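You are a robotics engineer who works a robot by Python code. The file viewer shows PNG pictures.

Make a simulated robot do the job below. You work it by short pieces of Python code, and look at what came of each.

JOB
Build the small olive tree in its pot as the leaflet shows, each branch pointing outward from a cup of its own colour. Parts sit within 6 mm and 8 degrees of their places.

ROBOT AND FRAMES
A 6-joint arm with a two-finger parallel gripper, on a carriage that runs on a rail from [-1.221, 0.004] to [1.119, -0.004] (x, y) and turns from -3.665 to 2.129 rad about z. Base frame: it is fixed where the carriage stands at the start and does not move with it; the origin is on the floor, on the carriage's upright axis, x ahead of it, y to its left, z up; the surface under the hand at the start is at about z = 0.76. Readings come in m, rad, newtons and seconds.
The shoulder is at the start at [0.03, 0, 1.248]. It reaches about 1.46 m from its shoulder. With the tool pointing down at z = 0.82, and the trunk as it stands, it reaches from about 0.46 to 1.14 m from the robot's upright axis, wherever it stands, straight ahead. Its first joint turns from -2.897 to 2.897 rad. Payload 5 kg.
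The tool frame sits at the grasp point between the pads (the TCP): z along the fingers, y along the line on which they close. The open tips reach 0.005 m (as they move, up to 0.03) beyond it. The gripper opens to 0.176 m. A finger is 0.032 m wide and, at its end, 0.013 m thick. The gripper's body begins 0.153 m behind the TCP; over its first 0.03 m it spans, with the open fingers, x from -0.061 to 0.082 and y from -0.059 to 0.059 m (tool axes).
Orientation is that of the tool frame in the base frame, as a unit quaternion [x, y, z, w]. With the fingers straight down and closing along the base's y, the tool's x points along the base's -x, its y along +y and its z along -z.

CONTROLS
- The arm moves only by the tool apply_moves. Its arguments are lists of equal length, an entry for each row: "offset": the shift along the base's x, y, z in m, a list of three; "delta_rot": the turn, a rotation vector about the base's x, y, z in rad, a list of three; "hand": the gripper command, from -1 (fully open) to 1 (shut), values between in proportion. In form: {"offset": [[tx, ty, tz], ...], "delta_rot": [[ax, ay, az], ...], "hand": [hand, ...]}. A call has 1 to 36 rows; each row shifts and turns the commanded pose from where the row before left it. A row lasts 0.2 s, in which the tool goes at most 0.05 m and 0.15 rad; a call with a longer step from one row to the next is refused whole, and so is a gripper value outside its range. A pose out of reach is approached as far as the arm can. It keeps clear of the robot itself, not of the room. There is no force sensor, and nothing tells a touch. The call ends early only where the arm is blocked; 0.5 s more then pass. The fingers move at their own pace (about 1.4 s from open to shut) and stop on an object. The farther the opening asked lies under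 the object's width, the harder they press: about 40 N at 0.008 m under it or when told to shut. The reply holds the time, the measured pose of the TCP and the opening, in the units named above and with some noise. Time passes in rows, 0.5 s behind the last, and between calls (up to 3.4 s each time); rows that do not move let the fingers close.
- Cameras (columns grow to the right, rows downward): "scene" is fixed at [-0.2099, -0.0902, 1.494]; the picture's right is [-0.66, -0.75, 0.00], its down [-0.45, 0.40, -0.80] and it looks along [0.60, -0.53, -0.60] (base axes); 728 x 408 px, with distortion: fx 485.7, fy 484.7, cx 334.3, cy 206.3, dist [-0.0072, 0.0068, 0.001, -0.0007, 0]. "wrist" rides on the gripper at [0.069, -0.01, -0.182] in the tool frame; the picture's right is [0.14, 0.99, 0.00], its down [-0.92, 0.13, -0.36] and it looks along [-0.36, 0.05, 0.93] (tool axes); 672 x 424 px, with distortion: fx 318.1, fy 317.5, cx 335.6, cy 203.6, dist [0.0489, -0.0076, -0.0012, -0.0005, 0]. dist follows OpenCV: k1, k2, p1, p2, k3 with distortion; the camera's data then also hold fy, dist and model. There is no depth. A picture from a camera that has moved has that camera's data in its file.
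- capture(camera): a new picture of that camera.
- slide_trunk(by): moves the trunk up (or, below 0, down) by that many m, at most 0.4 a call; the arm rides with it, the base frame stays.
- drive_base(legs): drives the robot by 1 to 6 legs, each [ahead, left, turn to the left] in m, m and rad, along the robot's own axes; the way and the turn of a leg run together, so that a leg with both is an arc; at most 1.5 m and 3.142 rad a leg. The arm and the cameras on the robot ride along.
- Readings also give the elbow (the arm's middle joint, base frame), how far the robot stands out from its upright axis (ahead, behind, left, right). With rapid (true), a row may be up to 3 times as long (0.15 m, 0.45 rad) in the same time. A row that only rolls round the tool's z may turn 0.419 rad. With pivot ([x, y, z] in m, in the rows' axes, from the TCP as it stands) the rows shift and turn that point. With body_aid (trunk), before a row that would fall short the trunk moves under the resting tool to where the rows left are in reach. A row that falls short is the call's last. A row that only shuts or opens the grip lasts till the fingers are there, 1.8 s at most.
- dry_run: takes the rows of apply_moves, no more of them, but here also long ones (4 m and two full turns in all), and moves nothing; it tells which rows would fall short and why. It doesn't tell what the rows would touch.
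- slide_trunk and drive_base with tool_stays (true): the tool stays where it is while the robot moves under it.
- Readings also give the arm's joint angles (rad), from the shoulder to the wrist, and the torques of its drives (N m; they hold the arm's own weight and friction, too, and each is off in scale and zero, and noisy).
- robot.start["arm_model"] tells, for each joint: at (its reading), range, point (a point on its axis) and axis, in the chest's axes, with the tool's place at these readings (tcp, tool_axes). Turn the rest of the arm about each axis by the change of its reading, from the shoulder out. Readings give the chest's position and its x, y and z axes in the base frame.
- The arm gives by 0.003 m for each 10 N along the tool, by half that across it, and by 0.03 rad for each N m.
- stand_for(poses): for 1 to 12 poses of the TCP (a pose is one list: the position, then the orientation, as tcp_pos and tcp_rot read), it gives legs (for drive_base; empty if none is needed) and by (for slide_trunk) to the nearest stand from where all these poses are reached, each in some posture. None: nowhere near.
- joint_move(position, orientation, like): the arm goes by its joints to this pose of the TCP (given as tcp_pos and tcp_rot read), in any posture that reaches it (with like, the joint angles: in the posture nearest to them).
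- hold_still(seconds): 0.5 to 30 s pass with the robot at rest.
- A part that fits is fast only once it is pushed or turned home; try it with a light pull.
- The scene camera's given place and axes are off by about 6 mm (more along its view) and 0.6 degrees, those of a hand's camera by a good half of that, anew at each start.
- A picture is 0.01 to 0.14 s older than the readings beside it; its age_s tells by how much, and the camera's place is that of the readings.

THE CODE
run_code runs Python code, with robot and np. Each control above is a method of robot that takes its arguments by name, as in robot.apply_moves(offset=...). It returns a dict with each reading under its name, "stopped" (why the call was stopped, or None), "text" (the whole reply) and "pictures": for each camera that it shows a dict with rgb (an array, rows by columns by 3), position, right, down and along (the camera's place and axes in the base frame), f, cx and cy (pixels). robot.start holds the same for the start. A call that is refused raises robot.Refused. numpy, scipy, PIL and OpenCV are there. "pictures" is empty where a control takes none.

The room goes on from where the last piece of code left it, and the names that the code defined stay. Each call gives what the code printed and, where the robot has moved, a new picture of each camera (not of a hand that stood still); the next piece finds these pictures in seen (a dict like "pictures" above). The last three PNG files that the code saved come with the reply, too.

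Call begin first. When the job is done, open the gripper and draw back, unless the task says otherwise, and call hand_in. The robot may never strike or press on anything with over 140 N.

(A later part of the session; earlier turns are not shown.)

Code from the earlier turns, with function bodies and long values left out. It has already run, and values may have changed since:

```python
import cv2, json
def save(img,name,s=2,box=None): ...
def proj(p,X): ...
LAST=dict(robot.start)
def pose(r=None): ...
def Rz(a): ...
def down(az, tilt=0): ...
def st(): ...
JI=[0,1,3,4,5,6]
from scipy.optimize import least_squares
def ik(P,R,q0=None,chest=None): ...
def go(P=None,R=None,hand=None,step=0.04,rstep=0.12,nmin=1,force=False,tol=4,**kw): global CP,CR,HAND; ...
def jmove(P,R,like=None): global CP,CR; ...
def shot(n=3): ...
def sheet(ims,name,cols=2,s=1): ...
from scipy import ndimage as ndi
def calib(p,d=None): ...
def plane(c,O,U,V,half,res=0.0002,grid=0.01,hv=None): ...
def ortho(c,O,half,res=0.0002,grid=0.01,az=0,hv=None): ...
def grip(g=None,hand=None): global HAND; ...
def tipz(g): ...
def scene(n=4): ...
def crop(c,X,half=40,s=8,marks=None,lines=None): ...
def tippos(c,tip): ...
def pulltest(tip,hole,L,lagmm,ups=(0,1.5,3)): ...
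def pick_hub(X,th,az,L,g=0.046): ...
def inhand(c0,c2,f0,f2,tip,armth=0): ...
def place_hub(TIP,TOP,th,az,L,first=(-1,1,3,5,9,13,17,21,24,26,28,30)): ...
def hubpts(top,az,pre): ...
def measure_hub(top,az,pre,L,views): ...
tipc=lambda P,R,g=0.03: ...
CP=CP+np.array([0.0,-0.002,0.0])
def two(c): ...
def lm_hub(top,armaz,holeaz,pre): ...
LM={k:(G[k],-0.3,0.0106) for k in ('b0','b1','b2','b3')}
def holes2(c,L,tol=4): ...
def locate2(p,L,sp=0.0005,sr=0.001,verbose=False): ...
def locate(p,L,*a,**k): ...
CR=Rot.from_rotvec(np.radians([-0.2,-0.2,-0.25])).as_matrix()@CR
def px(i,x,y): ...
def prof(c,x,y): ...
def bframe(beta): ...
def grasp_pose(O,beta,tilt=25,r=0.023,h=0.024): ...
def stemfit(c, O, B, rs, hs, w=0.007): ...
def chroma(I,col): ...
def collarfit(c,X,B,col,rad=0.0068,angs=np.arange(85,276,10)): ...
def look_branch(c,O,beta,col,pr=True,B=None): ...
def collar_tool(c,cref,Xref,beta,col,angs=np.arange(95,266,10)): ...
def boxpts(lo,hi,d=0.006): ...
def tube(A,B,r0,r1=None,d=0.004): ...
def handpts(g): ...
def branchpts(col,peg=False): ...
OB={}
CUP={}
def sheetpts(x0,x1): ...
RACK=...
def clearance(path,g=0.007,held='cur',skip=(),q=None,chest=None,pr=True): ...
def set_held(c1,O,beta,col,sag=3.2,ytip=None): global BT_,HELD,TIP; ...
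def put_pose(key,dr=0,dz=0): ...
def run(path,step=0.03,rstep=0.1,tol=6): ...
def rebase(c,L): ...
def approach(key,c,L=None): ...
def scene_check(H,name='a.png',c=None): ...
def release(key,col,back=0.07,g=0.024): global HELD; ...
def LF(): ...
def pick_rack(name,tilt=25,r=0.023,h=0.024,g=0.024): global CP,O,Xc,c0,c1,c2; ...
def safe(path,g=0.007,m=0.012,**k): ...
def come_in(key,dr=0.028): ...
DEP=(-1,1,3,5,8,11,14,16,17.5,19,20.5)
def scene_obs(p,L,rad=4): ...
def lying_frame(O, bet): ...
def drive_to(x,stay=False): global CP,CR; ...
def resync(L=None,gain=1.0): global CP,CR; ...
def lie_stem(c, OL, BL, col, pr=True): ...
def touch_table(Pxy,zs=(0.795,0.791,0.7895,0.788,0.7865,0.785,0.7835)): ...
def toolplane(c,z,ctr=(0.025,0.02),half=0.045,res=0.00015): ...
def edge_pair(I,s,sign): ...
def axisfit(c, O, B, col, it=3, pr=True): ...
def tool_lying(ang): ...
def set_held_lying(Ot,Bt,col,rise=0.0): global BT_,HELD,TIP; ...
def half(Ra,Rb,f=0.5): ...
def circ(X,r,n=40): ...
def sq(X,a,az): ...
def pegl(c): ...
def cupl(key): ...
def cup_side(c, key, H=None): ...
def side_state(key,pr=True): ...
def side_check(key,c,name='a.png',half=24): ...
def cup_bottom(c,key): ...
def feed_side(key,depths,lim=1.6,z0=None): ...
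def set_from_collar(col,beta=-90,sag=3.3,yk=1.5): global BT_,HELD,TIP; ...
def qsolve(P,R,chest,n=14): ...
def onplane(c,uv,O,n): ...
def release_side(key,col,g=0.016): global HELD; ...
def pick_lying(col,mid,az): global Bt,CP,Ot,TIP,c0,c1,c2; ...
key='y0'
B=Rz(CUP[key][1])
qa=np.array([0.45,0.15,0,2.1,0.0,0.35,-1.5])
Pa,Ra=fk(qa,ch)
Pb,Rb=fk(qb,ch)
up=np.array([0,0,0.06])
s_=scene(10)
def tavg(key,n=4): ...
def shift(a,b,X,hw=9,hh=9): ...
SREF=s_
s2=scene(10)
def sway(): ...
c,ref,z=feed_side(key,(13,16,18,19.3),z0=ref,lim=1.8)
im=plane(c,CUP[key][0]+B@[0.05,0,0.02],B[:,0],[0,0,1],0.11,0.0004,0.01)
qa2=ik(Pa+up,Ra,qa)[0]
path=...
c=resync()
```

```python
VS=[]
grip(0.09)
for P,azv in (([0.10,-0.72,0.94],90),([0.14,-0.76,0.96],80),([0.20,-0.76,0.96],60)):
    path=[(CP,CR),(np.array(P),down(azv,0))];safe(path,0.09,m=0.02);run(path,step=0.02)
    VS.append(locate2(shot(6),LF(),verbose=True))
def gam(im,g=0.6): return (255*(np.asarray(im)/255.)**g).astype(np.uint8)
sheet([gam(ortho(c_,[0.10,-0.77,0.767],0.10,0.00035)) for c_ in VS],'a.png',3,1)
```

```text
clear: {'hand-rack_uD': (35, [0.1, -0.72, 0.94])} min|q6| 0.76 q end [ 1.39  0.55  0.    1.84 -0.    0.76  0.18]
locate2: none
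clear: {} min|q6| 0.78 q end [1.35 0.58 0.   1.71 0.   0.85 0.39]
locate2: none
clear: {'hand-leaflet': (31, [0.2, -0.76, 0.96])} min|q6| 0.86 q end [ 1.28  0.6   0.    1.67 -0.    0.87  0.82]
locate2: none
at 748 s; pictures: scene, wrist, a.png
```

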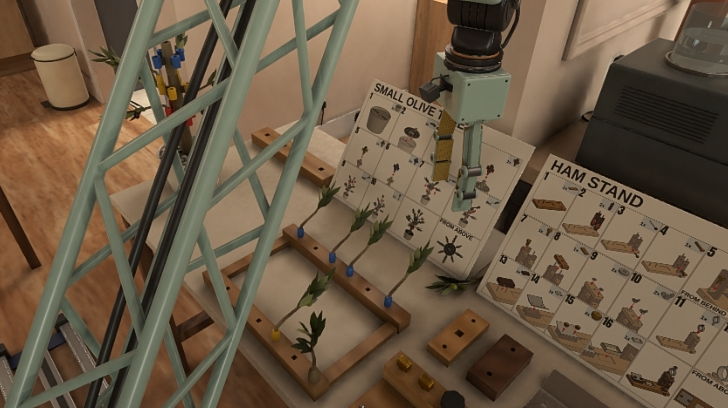

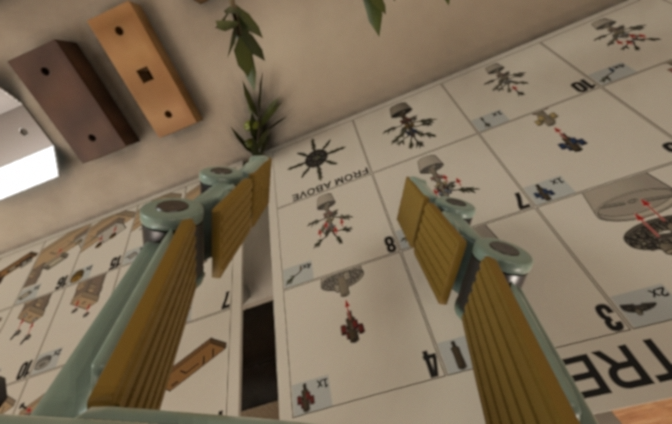

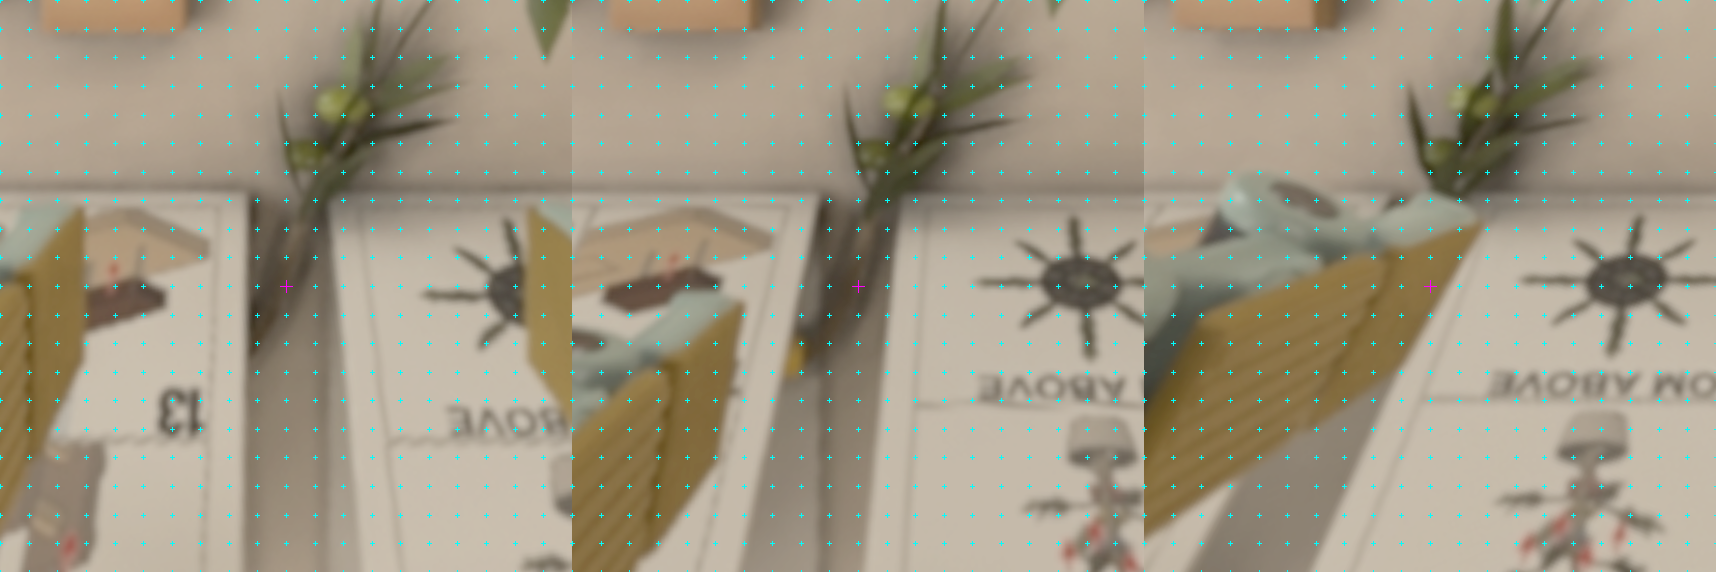

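```python
OL=np.array([0.0603,-0.7945,0.767]);BL=lying_frame(None,87.7)
CL=np.array([[0,-0.0193],[0,0],[0,0.021],[0.005,0.0295],[0.021,0.0375],[0.0527,0.0445],[0.075,0.055],[0.100,0.069]])
def bw(p,O=None,Bm=None):
    O=OL if O is None else O;Bm=BL if Bm is None else Bm;p=np.atleast_2d(p);return O+p[:,:1]*Bm[:,0]+p[:,1:2]*Bm[:,2]
def board(x0,x1):
    xs=np.arange(x0,x1+1e-6,0.002);t=np.arange(0,0.3,0.002);out=[]
    for dy in (0,-0.004):
        X,T=np.meshgrid(xs,t);out.append(np.stack([X,-0.737+dy-T*0.513,0.76+T*0.858],-1).reshape(-1,3))
    return np.vstack(out)
OB['leaflet']=np.vstack([OB['leaflet'][(OB['leaflet'][:,0]<-0.03)|(OB['leaflet'][:,0]>0.22)],board(-0.033,0.087),board(0.115,0.225)])
OB['hamparts']=boxpts([-0.25,-0.682,0.76],[0.066,-0.55,0.785],0.005)
R=down(68,4);Tc=bw([0.090,0.061])[0];Tc[2]=0.7635;Pg=Tc-R[:,2]*tipz(0.026)
grip(0.026)
path=[(CP,CR),(Pg-R[:,2]*0.16,R),(Pg-R[:,2]*0.04,R)];clearance(path+[(Pg,R)],0.026);print(Tc)
safe(path,0.026,m=0.006);run(path,step=0.02)
c=locate2(shot(6),LF(),verbose=True)
save(gam(crop(c,Tc,100,4,lines=[(bw(CL),(0,255,0))]),0.8),'a.png');sheet([gam(crop(c_,[0.1,-0.75,0.767],60,5,lines=[(bw(CL),(0,255,0))])) for c_ in VS[:2]],'b.png',2,1)
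```

```text
clear: {'hand-rack_uD': (23, [0.124, -0.71, 0.806]), 'hand-leaflet': (6, [0.124, -0.709, 0.792]), 'hand-table': (2, [0.124, -0.709, 0.792]), 'hand-hamparts': (27, [0.124, -0.709, 0.792])} min|q6| 0.60 q end [1.38 0.73 0.   1.88 0.07 0.6  0.52]
[ 0.1249 -0.707   0.7635]
clear: {'hand-rack_uD': (23, [0.122, -0.713, 0.862]), 'hand-leaflet': (24, [0.123, -0.711, 0.832])} min|q6| 0.66 q end [1.38 0.68 0.   1.86 0.06 0.66 0.53]
locate2: none
at 752 s; pictures: scene, wrist, a.png, b.png
```

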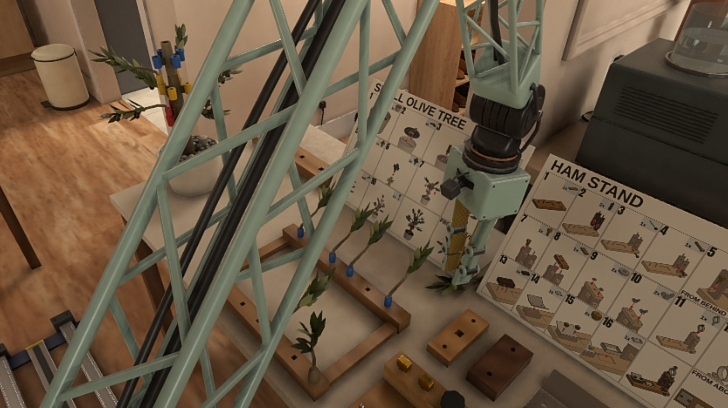

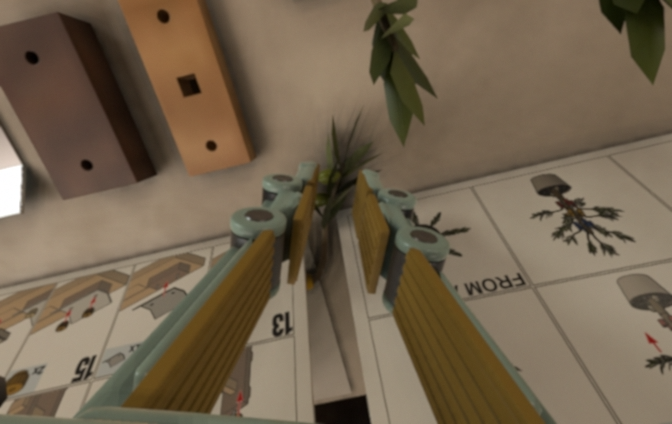

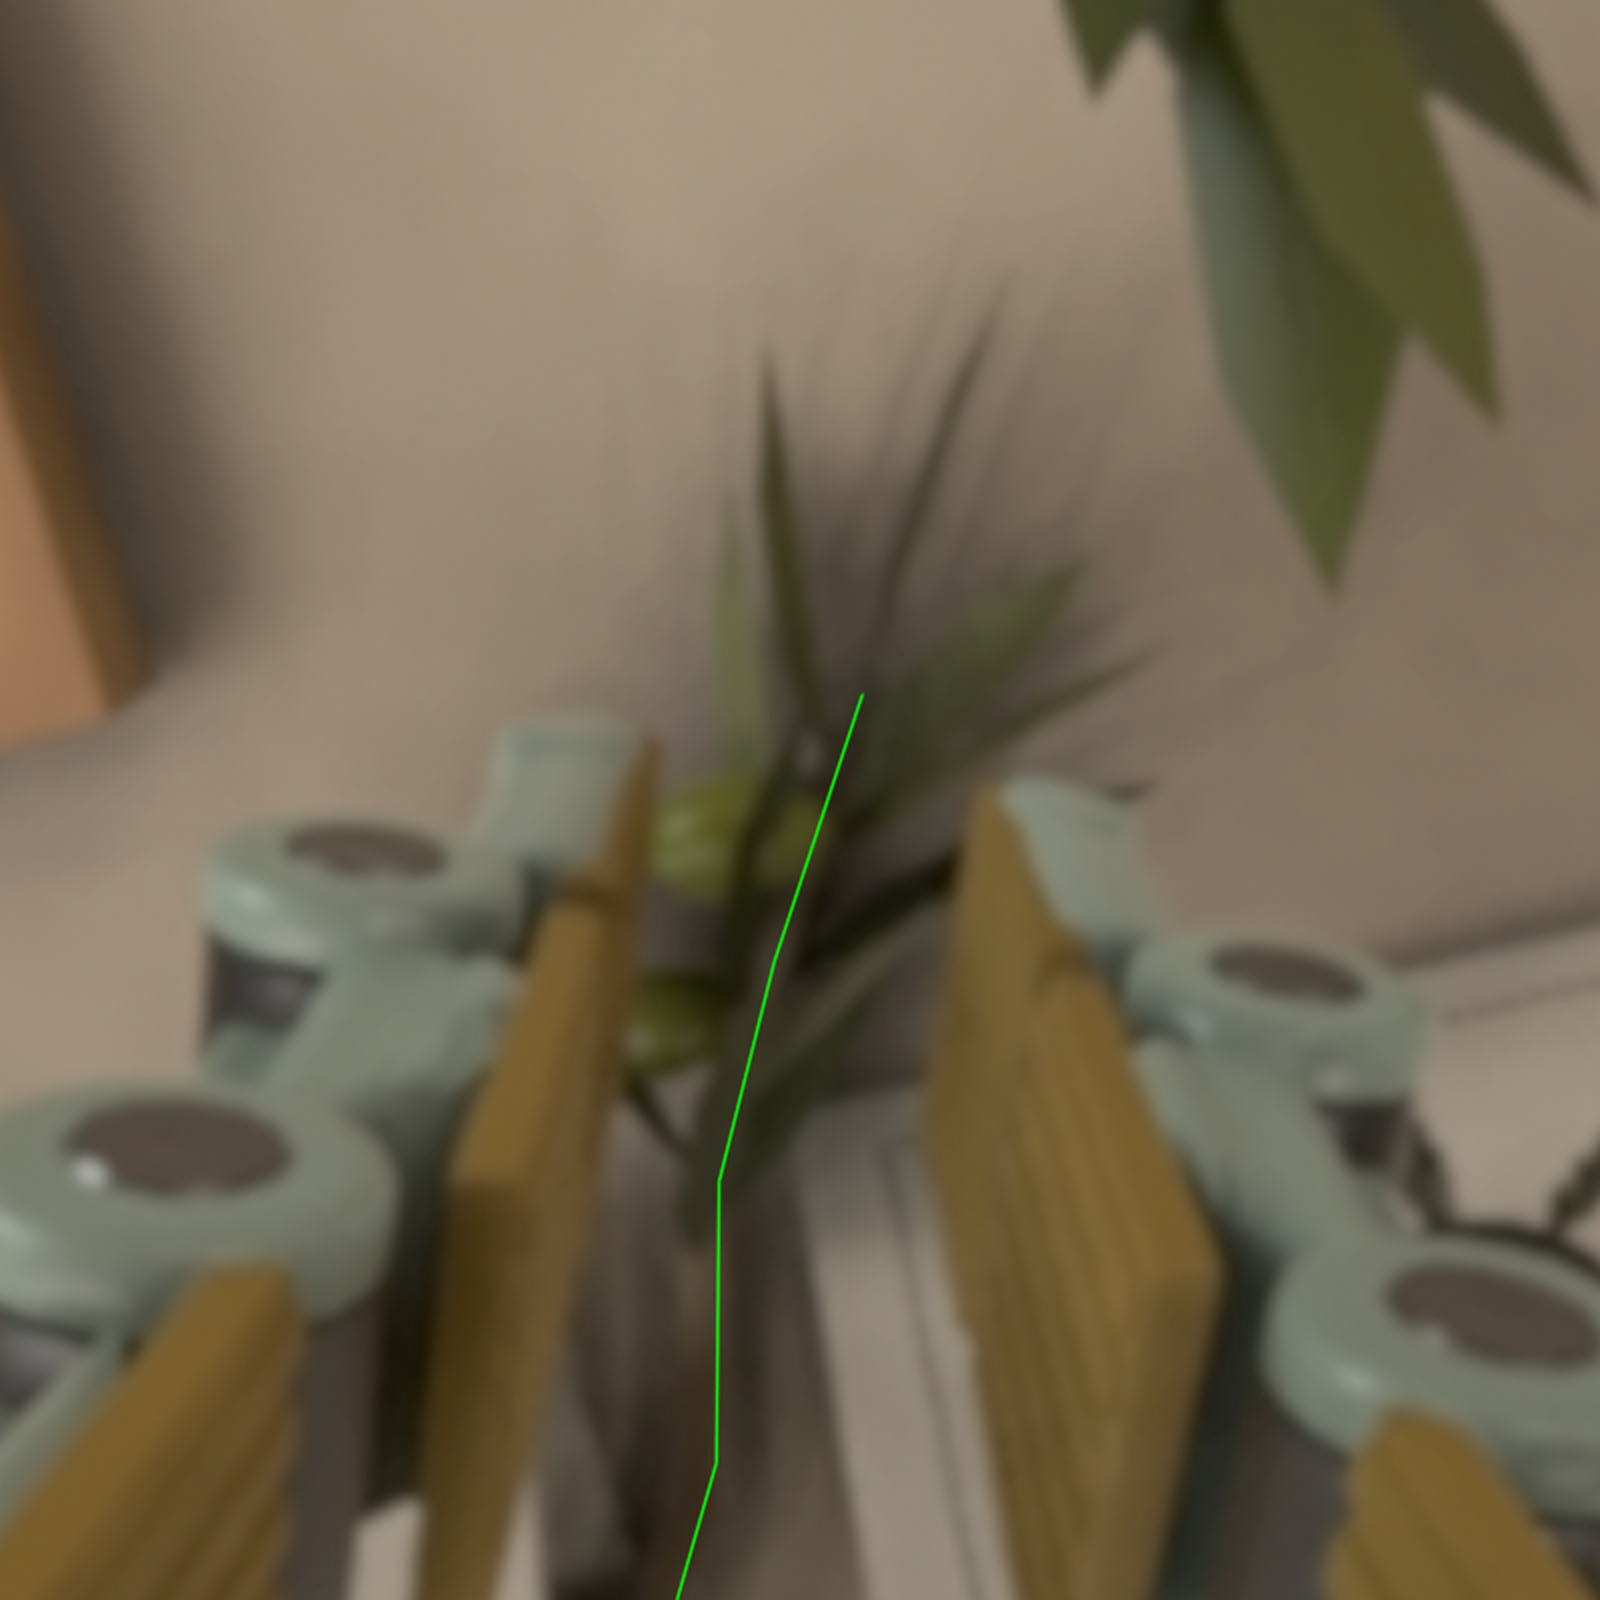

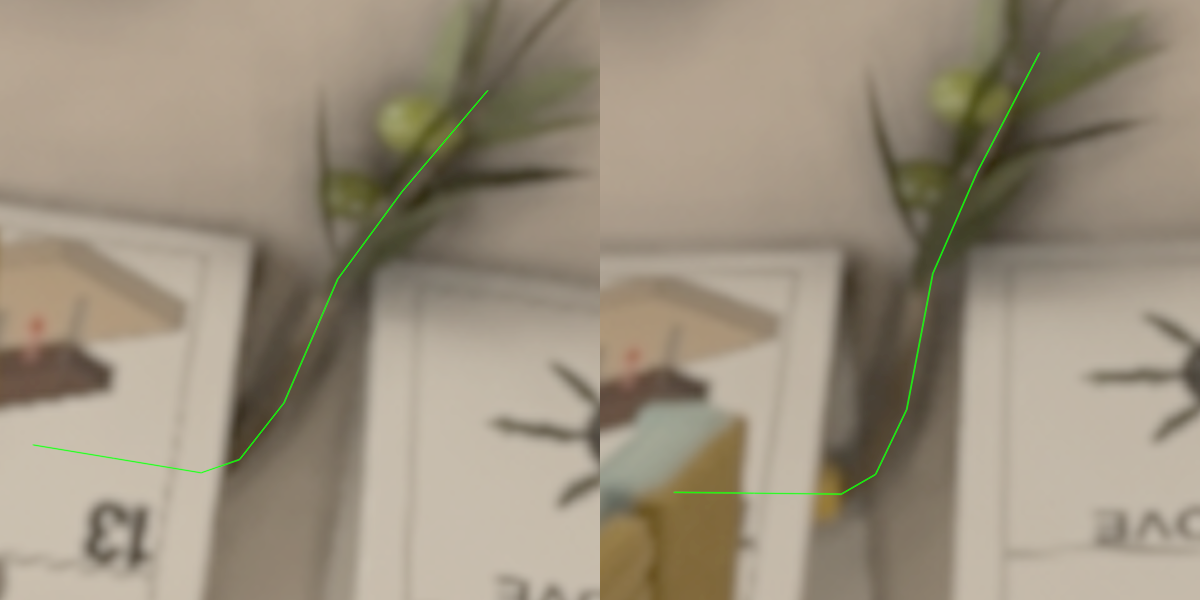

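```python
path=[(CP,CR),(Pg-R[:,2]*0.15,R),(np.array([0.27,-0.755,0.95]),down(90,0)),(np.array([0.36,-0.755,0.95]),down(90,0))];safe(path,0.012,m=0.015);run(path[:2],step=0.02);grip(0.012);run(path[1:3],step=0.03)
V1=locate2(shot(8),LF(),verbose=True);run(path[2:],step=0.03);V2=locate2(shot(8),LF(),verbose=True)
sheet([gam(crop(c_,[0.07,-0.79,0.767],60,6,lines=[(bw(CL),(0,255,0))])) for c_ in (V1,V2)],'a.png',2,1)
```

```text
clear: {'hand-leaflet': (33, [0.123, -0.712, 0.846]), 'hand-rack_uD': (23, [0.123, -0.712, 0.846])} min|q6| 0.68 q end [1.09 0.68 0.   1.52 0.   0.93 0.48]
locate2: none
locate2 ['b0', 'b1'] res 0.03 [-0.79 -0.12 -0.57] [-0.    0.06 -0.02]
at 757 s; pictures: scene, wrist, a.png
```

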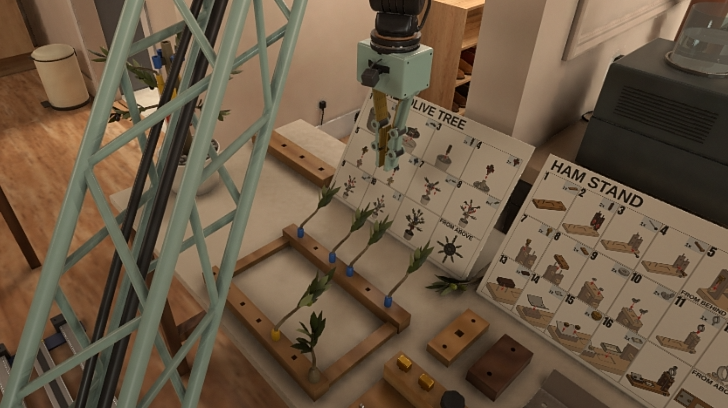

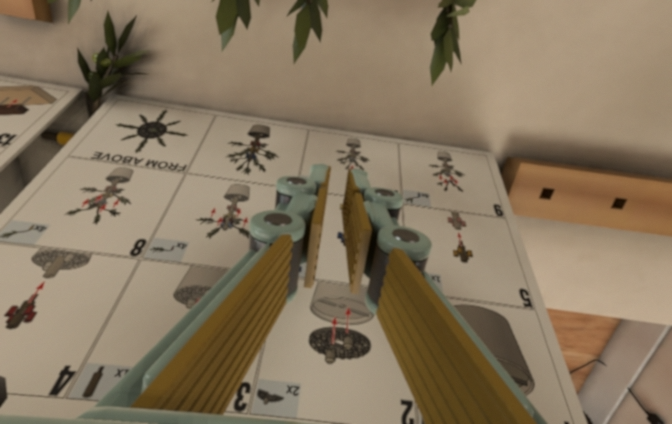

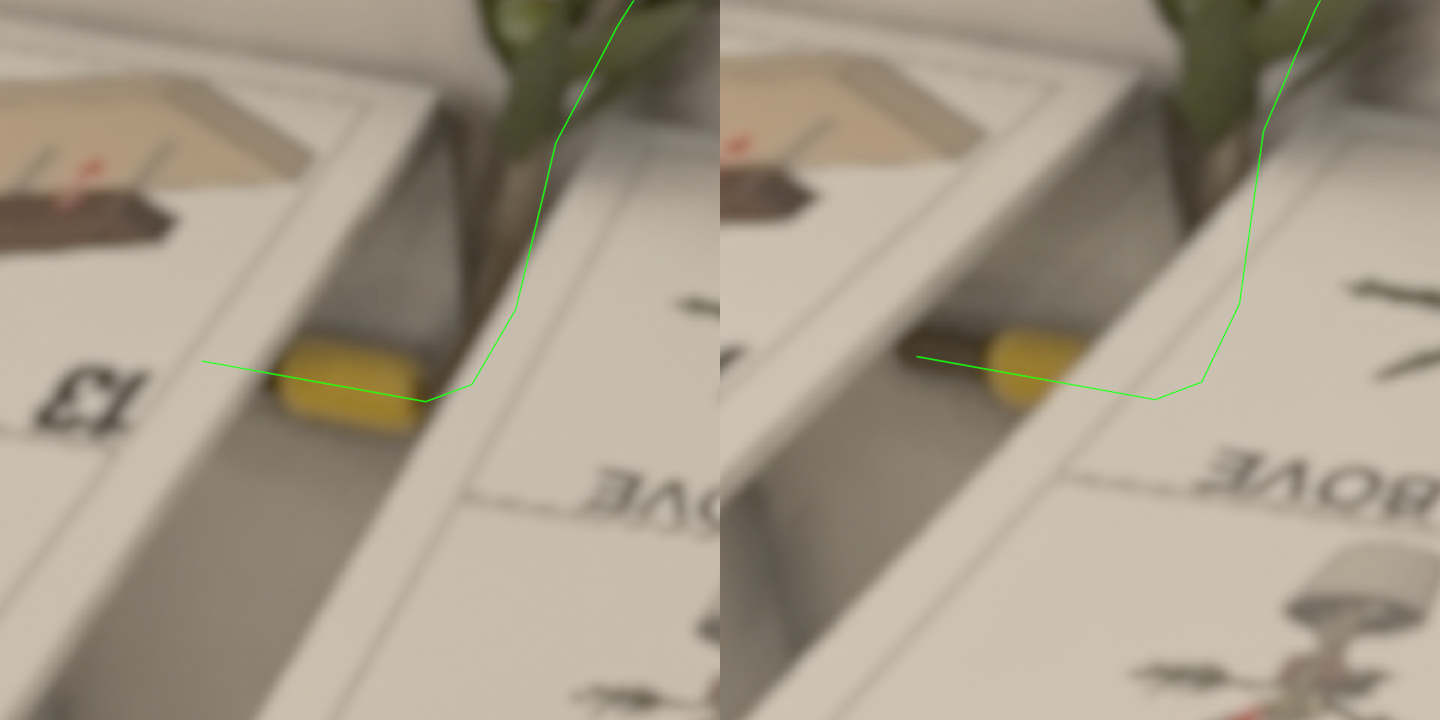

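```python
import heapq
OL=np.array([0.0597,-0.7945,0.7705])
def dens(P,rad,st_=0.003):
    out=[]
    for a,b,r_ in zip(P[:-1],P[1:],rad):
        n=max(2,int(np.linalg.norm(b-a)/st_)+1);out.append(np.c_[np.linspace(a,b,n),np.full(n,r_)])
    return np.vstack(out)
BP=dens(bw(CL),[0.005,0.007,0.0035,0.003,0.003,0.008,0.014])
nrm=np.array([0,0.858,0.513]);
def bclear(X,r_):
    dn=np.abs((X[...,1]+0.739)*0.858+(X[...,2]-0.76)*0.513)-0.002
    dx=np.clip(0.014-np.abs(X[...,0]-0.101),0,None)
    return (np.hypot(np.clip(dn,0,None),dx)-r_).min(-1)
K=bw([0.005,0.0295])[0];DZ=0.03
xs=np.arange(-0.01,0.04,0.0015);ys=np.arange(0,0.09,0.0015);ths=np.arange(0,91,3.)
G=np.zeros((len(ths),len(xs),len(ys)))
for i,t_ in enumerate(ths):
    X=(BP[:,:3]-K)@Rz(t_).T+K+[0,0,DZ];D=np.stack(np.meshgrid(xs,ys,[0.],indexing='ij'),-1)
    G[i]=bclear(X[None,None]+D,BP[:,3])
print('start',[round(1000*float(bclear(BP[:,:3]+[0,0,z_],BP[:,3])),1) for z_ in (0,0.01,0.02,0.03)])
def plan(thr,tmax):
    s0=(0,int(np.argmin(abs(xs))),0);pq=[(0,s0)];dist={s0:0};prev={}
    while pq:
        d_,u=heapq.heappop(pq)
        if u[2]==len(ys)-1: 
            p=[u]
            while p[-1] in prev:p.append(prev[p[-1]])
            return p[::-1]
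        if d_>dist[u]: continue
        for a in (-1,0,1):
            for b_ in (-1,0,1):
                for c_ in (-1,0,1):
                    v=(u[0]+a,u[1]+b_,u[2]+c_)
                    if min(v)<0 or v[0]>=len(ths) or ths[v[0]]>tmax or v[1]>=len(xs) or v[2]>=len(ys) or G[v]<thr: continue
                    w=d_+np.sqrt(a*a+b_*b_+c_*c_)*(1+(0.011/min(G[v],0.015))**4)
                    if w<dist.get(v,1e9): dist[v]=w;prev[v]=u;heapq.heappush(pq,(w,v))
for tmax in (45,60,75,90):
    p=plan(0.003,tmax);print(tmax,None if p is None else [(int(ths[a]),round(xs[b_]*1e3),round(ys[c_]*1e3),round(G[a,b_,c_]*1e3,1)) for a,b_,c_ in p[::4]],None if p is None else min(G[v] for v in p))
```

```text
start [-0.8, 1.8, 5.0, 9.2]
45 None None
60 None None
75 [(0, 0, 0, np.float64(8.9)), (12, 6, 6, np.float64(10.6)), (24, 11, 12, np.float64(10.1)), (36, 12, 18, np.float64(10.2)), (48, 12, 22, np.float64(8.5)), (60, 12, 28, np.float64(7.5)), (69, 11, 34, np.float64(6.3)), (75, 11, 40, np.float64(5.4)), (75, 12, 46, np.float64(5.3)), (75, 14, 52, np.float64(5.5)), (75, 15, 58, np.float64(6.0)), (75, 17, 64, np.float64(6.3)), (75, 18, 70, np.float64(6.4)), (75, 20, 76, np.float64(7.6)), (75, 21, 82, np.float64(9.4)), (75, 21, 88, np.float64(11.6))] 0.0047884473022863925
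90 [(0, 0, 0, np.float64(8.9)), (12, 6, 6, np.float64(10.6)), (24, 11, 12, np.float64(10.1)), (36, 12, 18, np.float64(10.2)), (48, 12, 22, np.float64(8.5)), (60, 12, 27, np.float64(7.8)), (72, 9, 33, np.float64(6.2)), (84, 8, 39, np.float64(6.3)), (87, 8, 45, np.float64(6.5)), (90, 8, 51, np.float64(6.5)), (90, 8, 57, np.float64(6.7)), (90, 8, 63, np.float64(7.1)), (90, 8, 69, np.float64(8.6)), (90, 8, 75, np.float64(8.4)), (90, 8, 81, np.float64(8.6)), (90, 8, 87, np.float64(10.2))] 0.005885575314789304
at 757 s; pictures: none, as the robot has not moved
```

```python
PL=plan(0.003,90)
R=down(66,4);Tc=bw([0.089,0.0615])[0];Tc[2]=0.7645;Pg=Tc-R[:,2]*tipz(0.024)
path=[(CP,CR),(np.array([0.2,-0.74,0.96]),down(75,2)),(Pg-R[:,2]*0.16,R),(Pg-R[:,2]*0.035,R)];clearance(path+[(Pg,R)],0.024)
run(path[:3],step=0.03);grip(0.024);run(path[2:],step=0.02)
ims=[];ss=[]
for d_ in (0.035,0.016,0.008,0.0):
    go(Pg-R[:,2]*d_,R,step=0.004,tol=5);c=calib(shot(3));print(((c['T'][0]-CP)*1000).round(1),np.array(LAST['joint torques'])[JI]);ims.append(gam(ortho(c,[0.115,-0.725,0.772],0.06,0.0003),0.8));ss.append(crop(scene(4),[0.115,-0.725,0.775],40,5))
sheet(ims+ss,'a.png',4,1)
```

```text
clear: {'hand-rack_uD': (25, [0.123, -0.711, 0.817]), 'hand-leaflet': (5, [0.124, -0.71, 0.793]), 'hand-table': (3, [0.124, -0.71, 0.793]), 'hand-hamparts': (29, [0.124, -0.71, 0.793])} min|q6| 0.60 q end [1.38 0.73 0.   1.88 0.07 0.6  0.55]
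[-0.1 -0.  -0.6] [ -1.11 -57.76 -19.97   0.29  -0.24  -0.35]
[-0.3 -2.3  2.1] [ -2.54 -55.44 -15.92   0.25   0.76  -0.4 ]
LARGE ERR (array([-0.075 , -2.0081,  7.7808]), array([-0.4292,  0.0305, -0.0247])) clock: 764.4
tcp_pos: [0.1236, -0.7124, 0.8091]
tcp_rot: [0.838, 0.544, 0.027, -0.016]
finger_gap: 0.0248
joint angles: [1.377, 0.709, 0.0, 1.868, 0.065, 0.618, 0.559]
joint torques: [-0.75, -42.79, -0.56, -9.66, -0.22, 0.13, -0.3]
elbow: [0.059, -0.4495, 1.5132]
joints allow a turn about the tool's z of: [2.443, -3.491]
trunk travel left (down, up): [-0.018, 0.332]
robot x, y, heading: [-0.0577, 0.0027, 0.003]
stands out: [1.409, 1.392, 0.337, 0.795]
chest position: [-0.06, 0.0014, 1.0506]
chest axes: [[1.0, 0.0, 0.0001], [0.0, 1.0, -0.0007], [-0.0001, 0.0007, 1.0]]
Traceback (most recent call last):
  File "code131", line 7, in <module>
    go(Pg-R[:,2]*d_,R,step=0.004,tol=5);c=calib(shot(3));print(((c['T'][0]-CP)*1000).round(1),np.array(LAST['joint torques'])[JI]);ims.append(gam(ortho(c,[0.115,-0.725,0.772],0.06,0.0003),0.8));ss.append(crop(scene(4),[0.115,-0.725,0.775],40,5))
    ~~^^^^^^^^^^^^^^^^^^^^^^^^^^^^^^^^^
  File "code7", line 29, in go
    print('LARGE ERR',e,r['text']); raise RuntimeError('large error')
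                                    ^^^^^^^^^^^^^^^^^^^^^^^^^^^^^^^^^
RuntimeError: large error
at 764 s; pictures: scene, wrist
```

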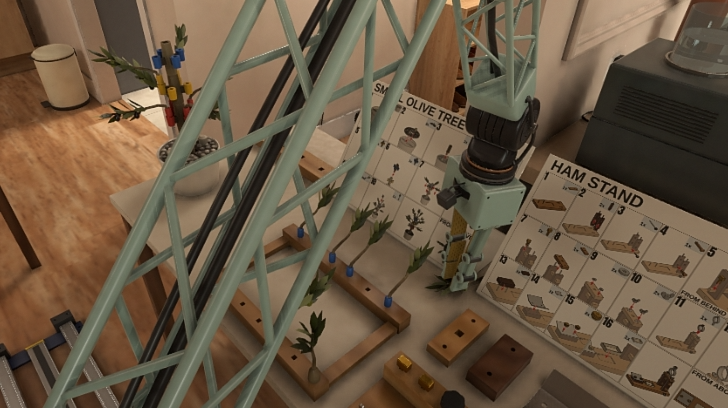

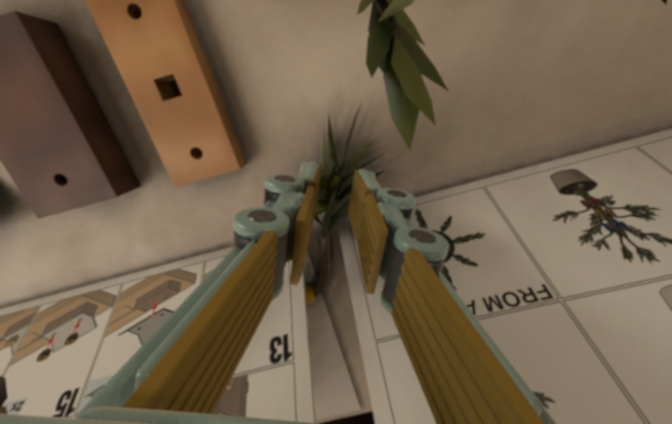

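```python
cT=calib(shot(3));sT=scene(6)
go(Pg-R[:,2]*0.035,R,step=0.006,tol=6);c=calib(shot(4));st()
sheet(ims[:1]+[gam(ortho(x,[0.115,-0.725,0.772],0.06,0.0003),0.8) for x in (cT,c)]+ss[:1]+[crop(x,[0.115,-0.725,0.775],40,5) for x in (sT,scene(6))],'a.png',3,1.3)
```

```text
tcp [ 0.1219 -0.7113  0.8272] err mm [-1.   0.8 -1.1] deg [-0.2   0.31 -0.01] gap 0.023 q [1.377, 0.688, 0.0, 1.861, 0.056, 0.651, 0.569] t 765.8
at 766 s; pictures: scene, wrist, a.png
```

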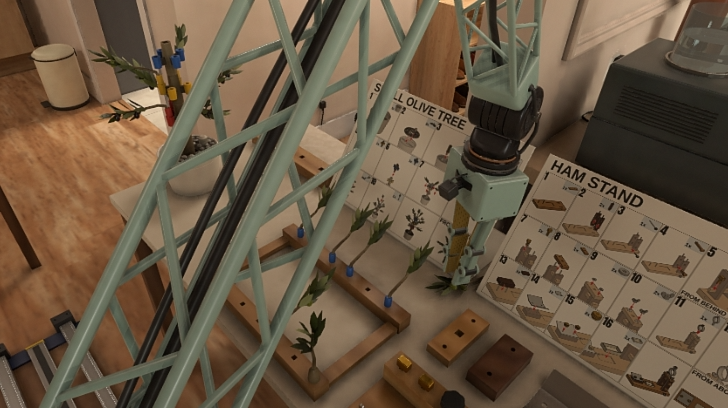

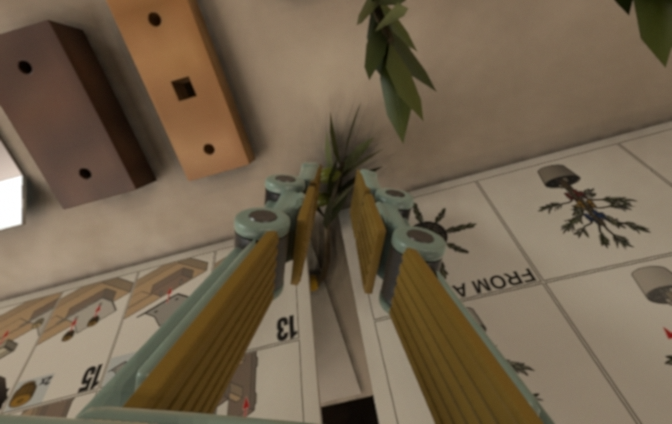

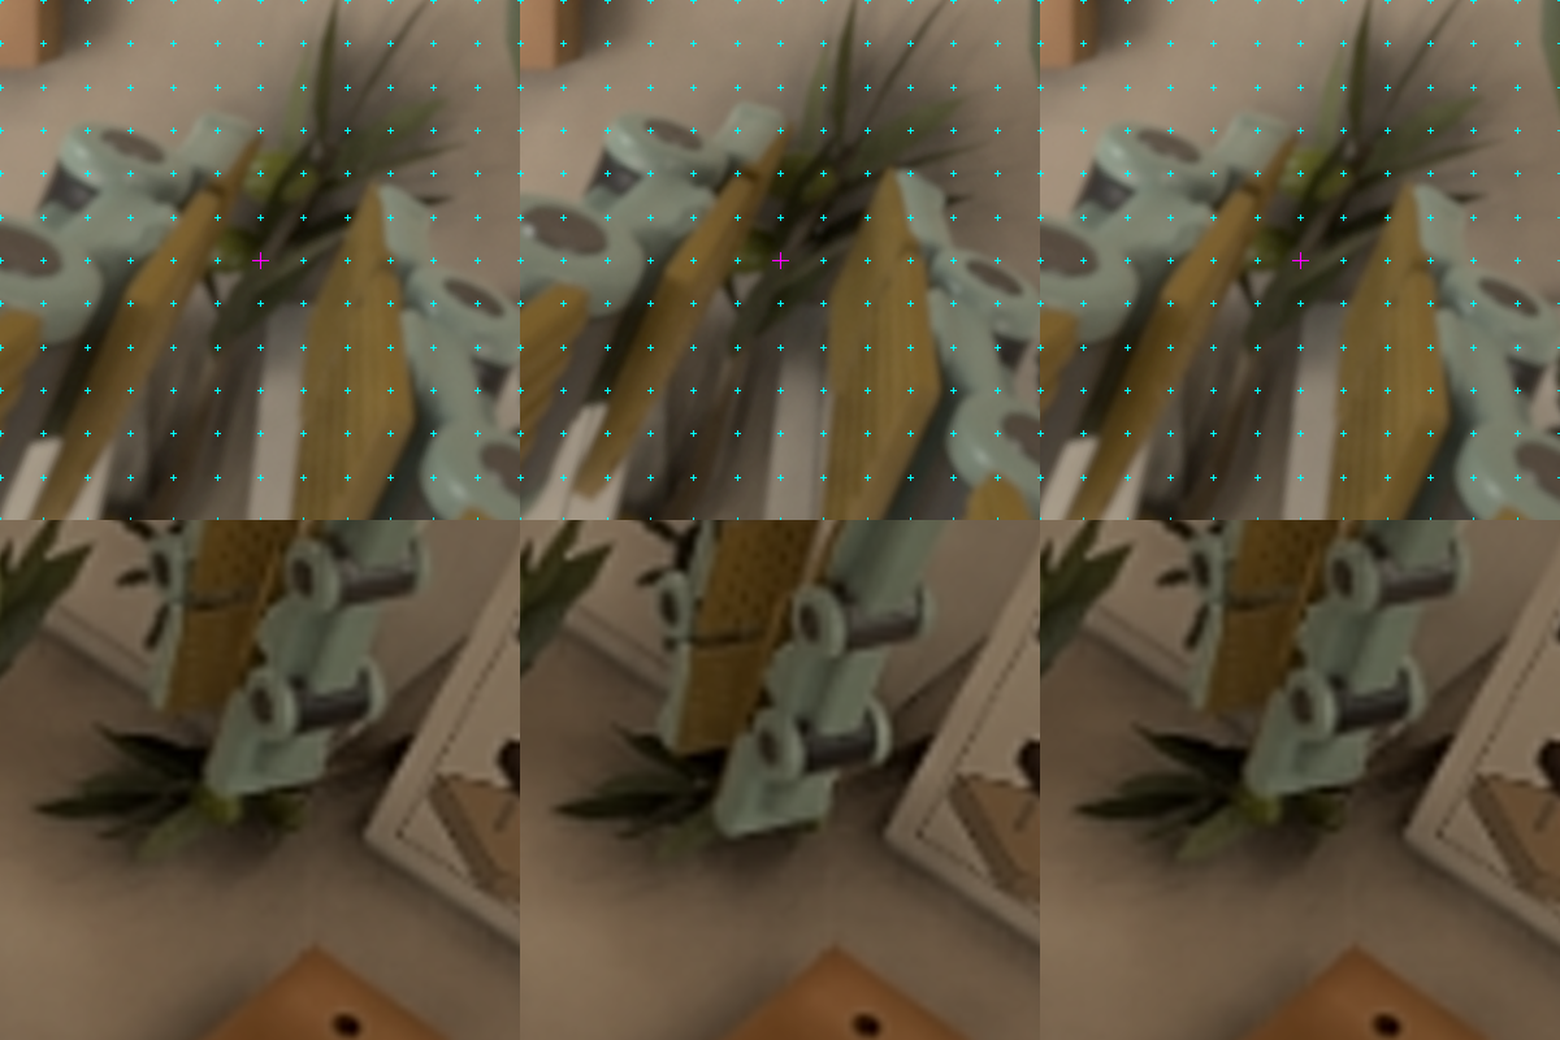

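```python
def creep(P,R,step=0.002,lim=4.0,verbose=True):
    # straight move in small steps; stops when the shoulder torque eases (a touch from below)
    P0=CP.copy();n=max(1,int(np.ceil(np.linalg.norm(P-P0)/step)));t0=None;hist=[]
    for i in range(1,n+1):
        go(P0+(P-P0)*i/n,R,step=step,tol=8);tq=np.array(LAST['joint torques'])[JI];ez=(pose()[0]-CP)[2]*1000;hist.append((tq[1],tq[2],ez))
        if t0 is None: t0=np.array(hist[0])
        base=np.median(np.array(hist[:-1] or hist),0)
        if verbose: print('z %.4f tq %.1f %.1f ez %.1f'%(CP[2],tq[1],tq[2],ez))
        if len(hist)>1 and ((tq[1]-base[0])+(tq[2]-base[1])>lim*1.4 and ez-base[2]>1.0): print('touch');return False
    return True
R=down(63,0);Tc=np.array([0.1165,-0.7095,0.7675]);Pg=Tc-R[:,2]*tipz(0.025)
clearance([(CP,CR),(Pg+[0,0,0.03],R),(Pg,R)],0.025)
go(Pg+[0,0,0.03],R,step=0.006);grip(0.028);grip(0.025);go(Pg+[0,0,0.022],R,step=0.004);c=calib(shot(3));im0=gam(ortho(c,[0.115,-0.725,0.775],0.05,0.0002),0.8)
ok=creep(Pg,R);c=calib(shot(3))
sheet([im0,gam(ortho(c,[0.115,-0.725,0.772],0.05,0.0002),0.8),crop(scene(6),[0.115,-0.725,0.775],25,10)],'a.png',3,1)
```

```text
clear: {'hand-table': (7, [0.116, -0.71, 0.796]), 'hand-leaflet': (5, [0.116, -0.71, 0.796]), 'hand-rack_uD': (23, [0.116, -0.71, 0.826]), 'hand-hamparts': (25, [0.116, -0.71, 0.796])} min|q6| 0.51 q end [1.37 0.71 0.   1.92 0.   0.51 0.67]
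z 0.8167 tq -57.0 -17.7 ez 0.1
z 0.8148 tq -56.3 -19.1 ez -1.1
z 0.8130 tq -58.3 -18.6 ez 0.1
z 0.8112 tq -54.4 -16.6 ez 1.4
z 0.8093 tq -49.9 -14.6 ez 4.4
touch
at 771 s; pictures: scene, wrist, a.png
```

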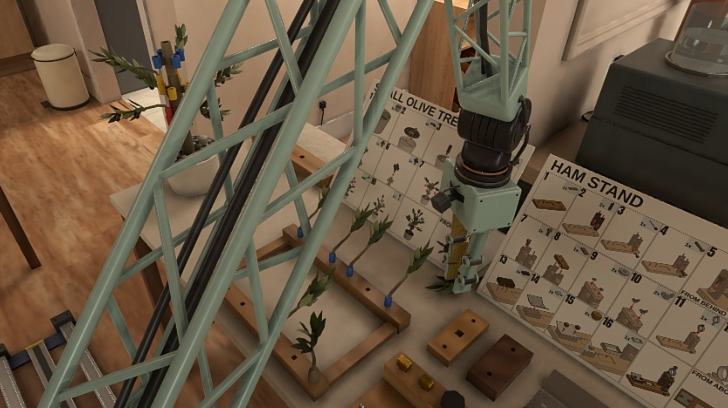

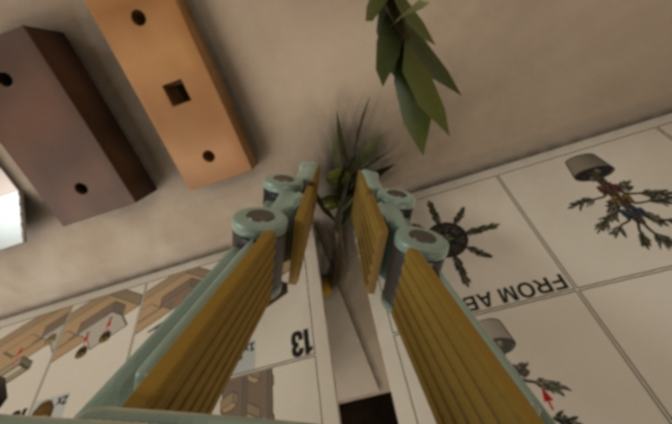

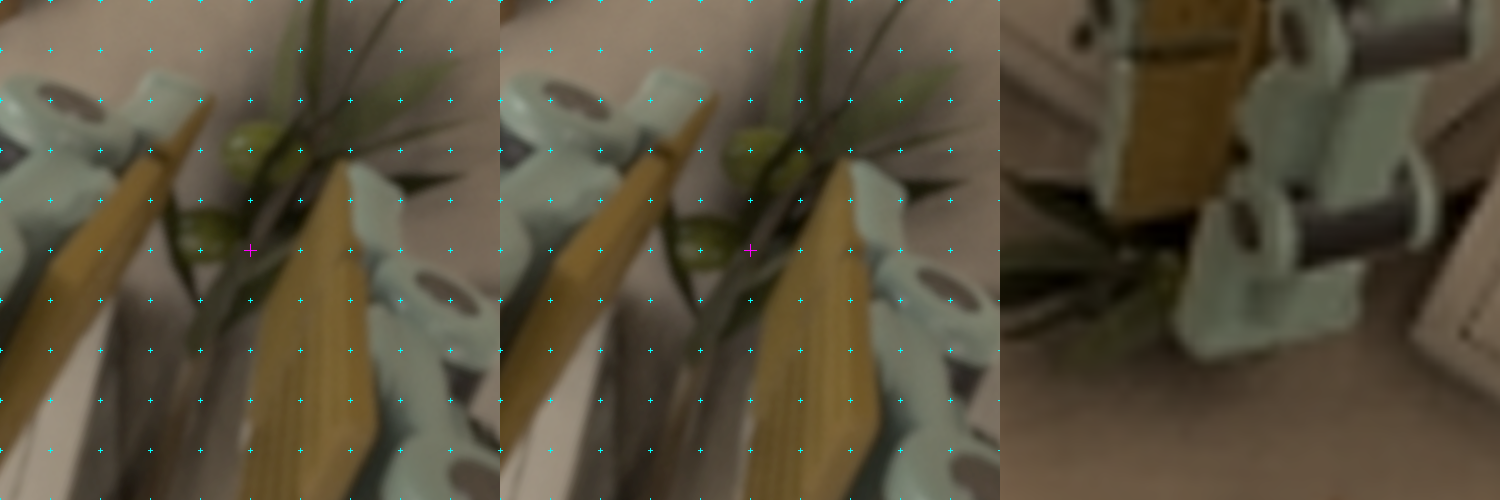

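```python
go(CP+[0,0,0.014],step=0.004,tol=6)
R=down(70,0);Tc=np.array([0.1235,-0.7065,0.7665]);Pg=Tc-R[:,2]*tipz(0.046)
clearance([(CP,CR),(Pg+[0,0,0.03],R),(Pg,R)],0.046)
grip(0.046);go(Pg+[0,0,0.026],R,step=0.006);go(Pg+[0,0,0.022],R,step=0.004)
ok=creep(Pg,R,lim=3);c=calib(shot(3))
sheet([gam(ortho(c,[0.115,-0.725,0.772],0.05,0.0002),0.8),crop(scene(6),[0.115,-0.725,0.775],25,10)],'a.png',2,1)
```

```text
clear: {'hand-table': (6, [0.124, -0.706, 0.796]), 'hand-leaflet': (6, [0.124, -0.706, 0.796]), 'hand-rack_uD': (14, [0.124, -0.706, 0.806]), 'hand-hamparts': (21, [0.124, -0.706, 0.796])} min|q6| 0.51 q end [1.36 0.7  0.   1.93 0.   0.51 0.56]
z 0.8167 tq -56.0 -17.0 ez -0.1
z 0.8148 tq -58.8 -19.3 ez -0.0
z 0.8130 tq -56.5 -18.1 ez -0.4
z 0.8112 tq -57.0 -19.4 ez -0.2
z 0.8093 tq -55.6 -19.5 ez 0.4
z 0.8075 tq -55.8 -18.6 ez 1.4
z 0.8057 tq -52.7 -16.8 ez 3.0
touch
at 778 s; pictures: scene, wrist, a.png
```

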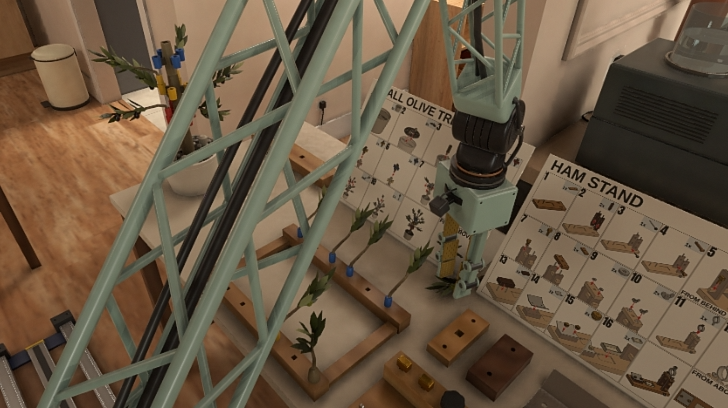

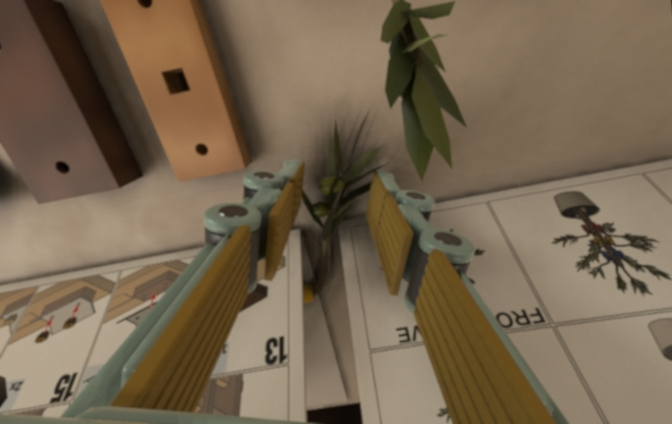

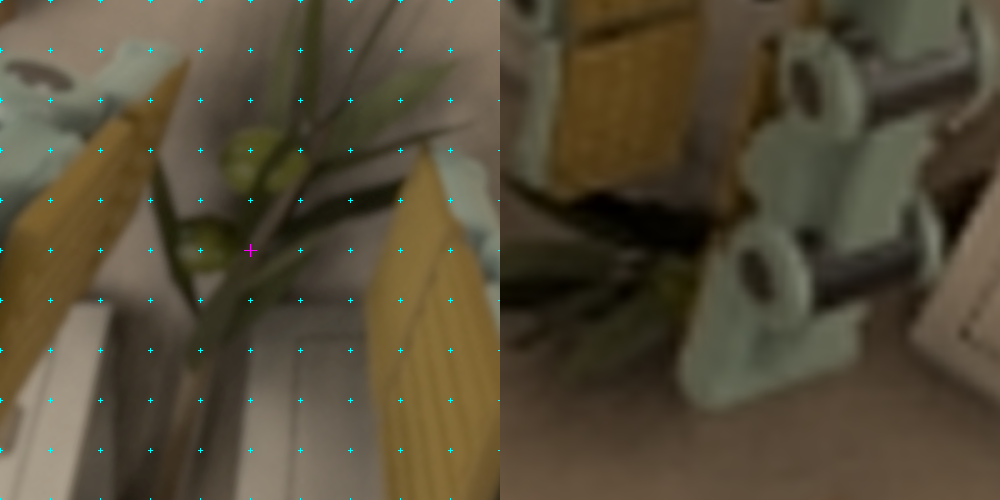

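```python
go(CP+[0,-0.002,0.02],step=0.005,tol=6);grip(0.024)
path=[(CP,CR),(CP+[0,-0.004,0.14],CR),(np.array([0.167,-0.61,0.98]),down(90,5))];safe(path,0.024);run(path,step=0.025)
c=resync();st()
print({k:v[0].round(4).tolist() for k,v in LM.items() if k[0]=='k'}); print(DEP)
O,_=RACK['uD'];P,R=grasp_pose(O,-90,5,0.022,0.025)
clearance([(CP,CR),(P-R[:,2]*0.05,R),(P,R)],g=0.02,skip=('rack_uD',));print(O)
ims=[ortho(c,[0.2,-0.6,0.82],0.09,0.0003)];sheet(ims,'a.png',1,1)
```

```text
clear: {'hand-leaflet': (30, [0.124, -0.709, 0.84]), 'hand-rack_uD': (17, [0.124, -0.709, 0.84])} min|q6| 0.58 q end [1.27 0.43 0.   1.95 0.03 0.84 0.27]
locate2 ['b0', 'k2', 'k3'] res 0.13 [ 0.96  0.39 -0.87] [ 0.07  0.08 -0.03]
resync [-0.2 -1.  -0.2] [-0.46  0.49 -0.16]
tcp [ 0.1663 -0.6103  0.981 ] err mm [-0.5  0.7  1.2] deg [-0.08 -0.08  0.1 ] gap 0.0245 q [1.269, 0.429, 0.0, 1.953, 0.023, 0.836, 0.288] t 783.1
{'k0': [0.3492, -0.3658, 0.7888], 'k1': [0.4014, -0.3659, 0.7888], 'k2': [0.2193, -0.5657, 0.7888], 'k3': [0.3753, -0.5661, 0.7888], 'k4': [0.4535, -0.3661, 0.7888], 'k5': [0.297, -0.3656, 0.7888], 'k6': [0.1931, -0.3656, 0.7888]}
(-1, 1, 3, 5, 8, 11, 14, 16, 17.5, 19, 20.5)
clear: {'hand-rack': (25, [0.167, -0.59, 0.842])} min|q6| 0.56 q end [1.26 0.58 0.   2.08 0.05 0.56 0.26]
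[0.1673, -0.5656, 0.7888]
at 783 s; pictures: scene, wrist, a.png
```

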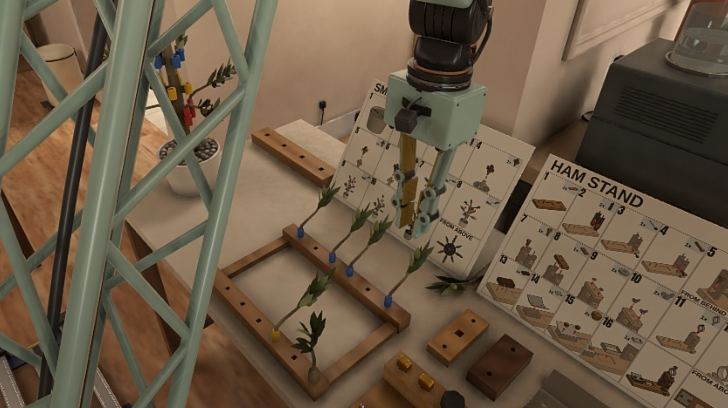

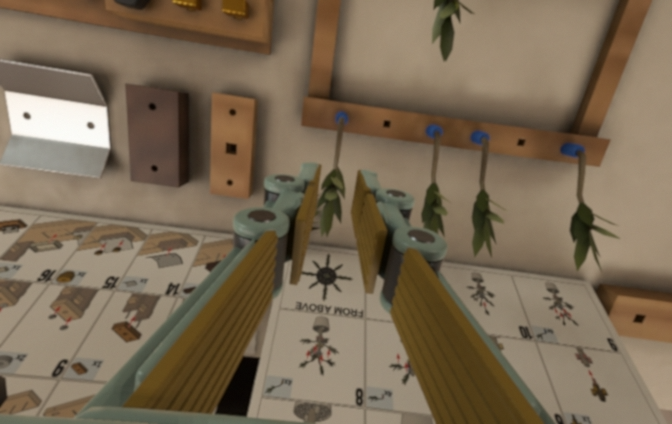

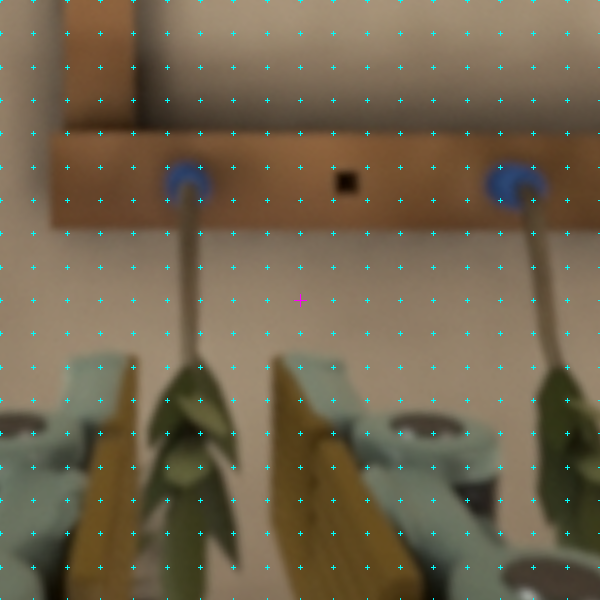

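```python
grip(0.02);pick_rack('uD',tilt=5,r=0.022,h=0.025,g=0.02);set_from_collar('u',sag=2.5);st()
```

```text
clear: {'hand-rack': (25, [0.167, -0.59, 0.842])} min|q6| 0.56 q end [1.26 0.58 0.   2.08 0.05 0.56 0.26]
locate2 ['k2', 'k3'] res 0.11 [ 0.61  0.19 -1.23] [-0.    0.05  0.  ]
stem [-0.49 -0.58 -0.68 -0.69 -0.62] yaw -0.4 collar [-0.83 -1.12 21.  ] rad 6.91 e 0.20 in tool: stem y 0.02 collar [20.77 -0.45 83.35]
locate2 ['k2', 'k3'] res 0.09 [ 0.17  0.14 -1.26] [-0.    0.06  0.04]
stem [-0.25 -0.38 -0.47 -0.46 -0.49] yaw -0.6 collar [-1.61 -0.83 21.  ] rad 6.81 e 0.10 in tool: stem y -0.62 collar [23.83 -1.03 33.92]
gap 0.006
closed (array([ 0.0235, -0.0012,  0.034 ]), np.float64(0.006841971958690587), np.float64(0.00010228289652375887)) [ 0.0002 -0.0007 -0.0002]
[ 0.1 -0.6  0.3] 0.006 (array([ 0.0237, -0.0012,  0.034 ]), np.float64(0.006778221927799655), np.float64(0.00012171894046589197))
[ 0.2 -0.7 -0.1] 0.006 (array([ 0.024 , -0.0013,  0.0341]), np.float64(0.006468953890603696), np.float64(0.00011785221319337475))
[ 0.1 -0.3 -0.2] 0.006 (array([ 0.0238, -0.0013,  0.0341]), np.float64(0.006472770707516154), np.float64(0.00011449941055545383))
locate2 ['k2', 'k3'] res 0.12 [ 0.7   0.4  -0.62] [0.   0.03 0.06]
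hole (array([ 0.167 , -0.5654,  0.7888]), np.float64(-1.2120913098051018), np.float64(0.006851678927676592), np.float64(7.881041425503644e-05)) (array([ 0.0246, -0.0014,  0.0341]), np.float64(0.0056371917320164906), np.float64(0.00024081637527377793))
collar top off hole [-1.4278 -0.4814 21.    ]
tip by hole [19.0348 -0.6876 72.7871]
tip [20.7846 -1.3118 72.9765] was [19.0348 -0.485  72.7871]
tcp [ 0.1663 -0.6119  0.8719] err mm [-0.7  0.1  0.2] deg [ 0.43 -0.42  0.52] gap 0.006 q [1.279, 0.562, 0.0, 2.016, 0.058, 0.656, 0.237] t 794.1
at 794 s; pictures: scene, wrist, a.png
```

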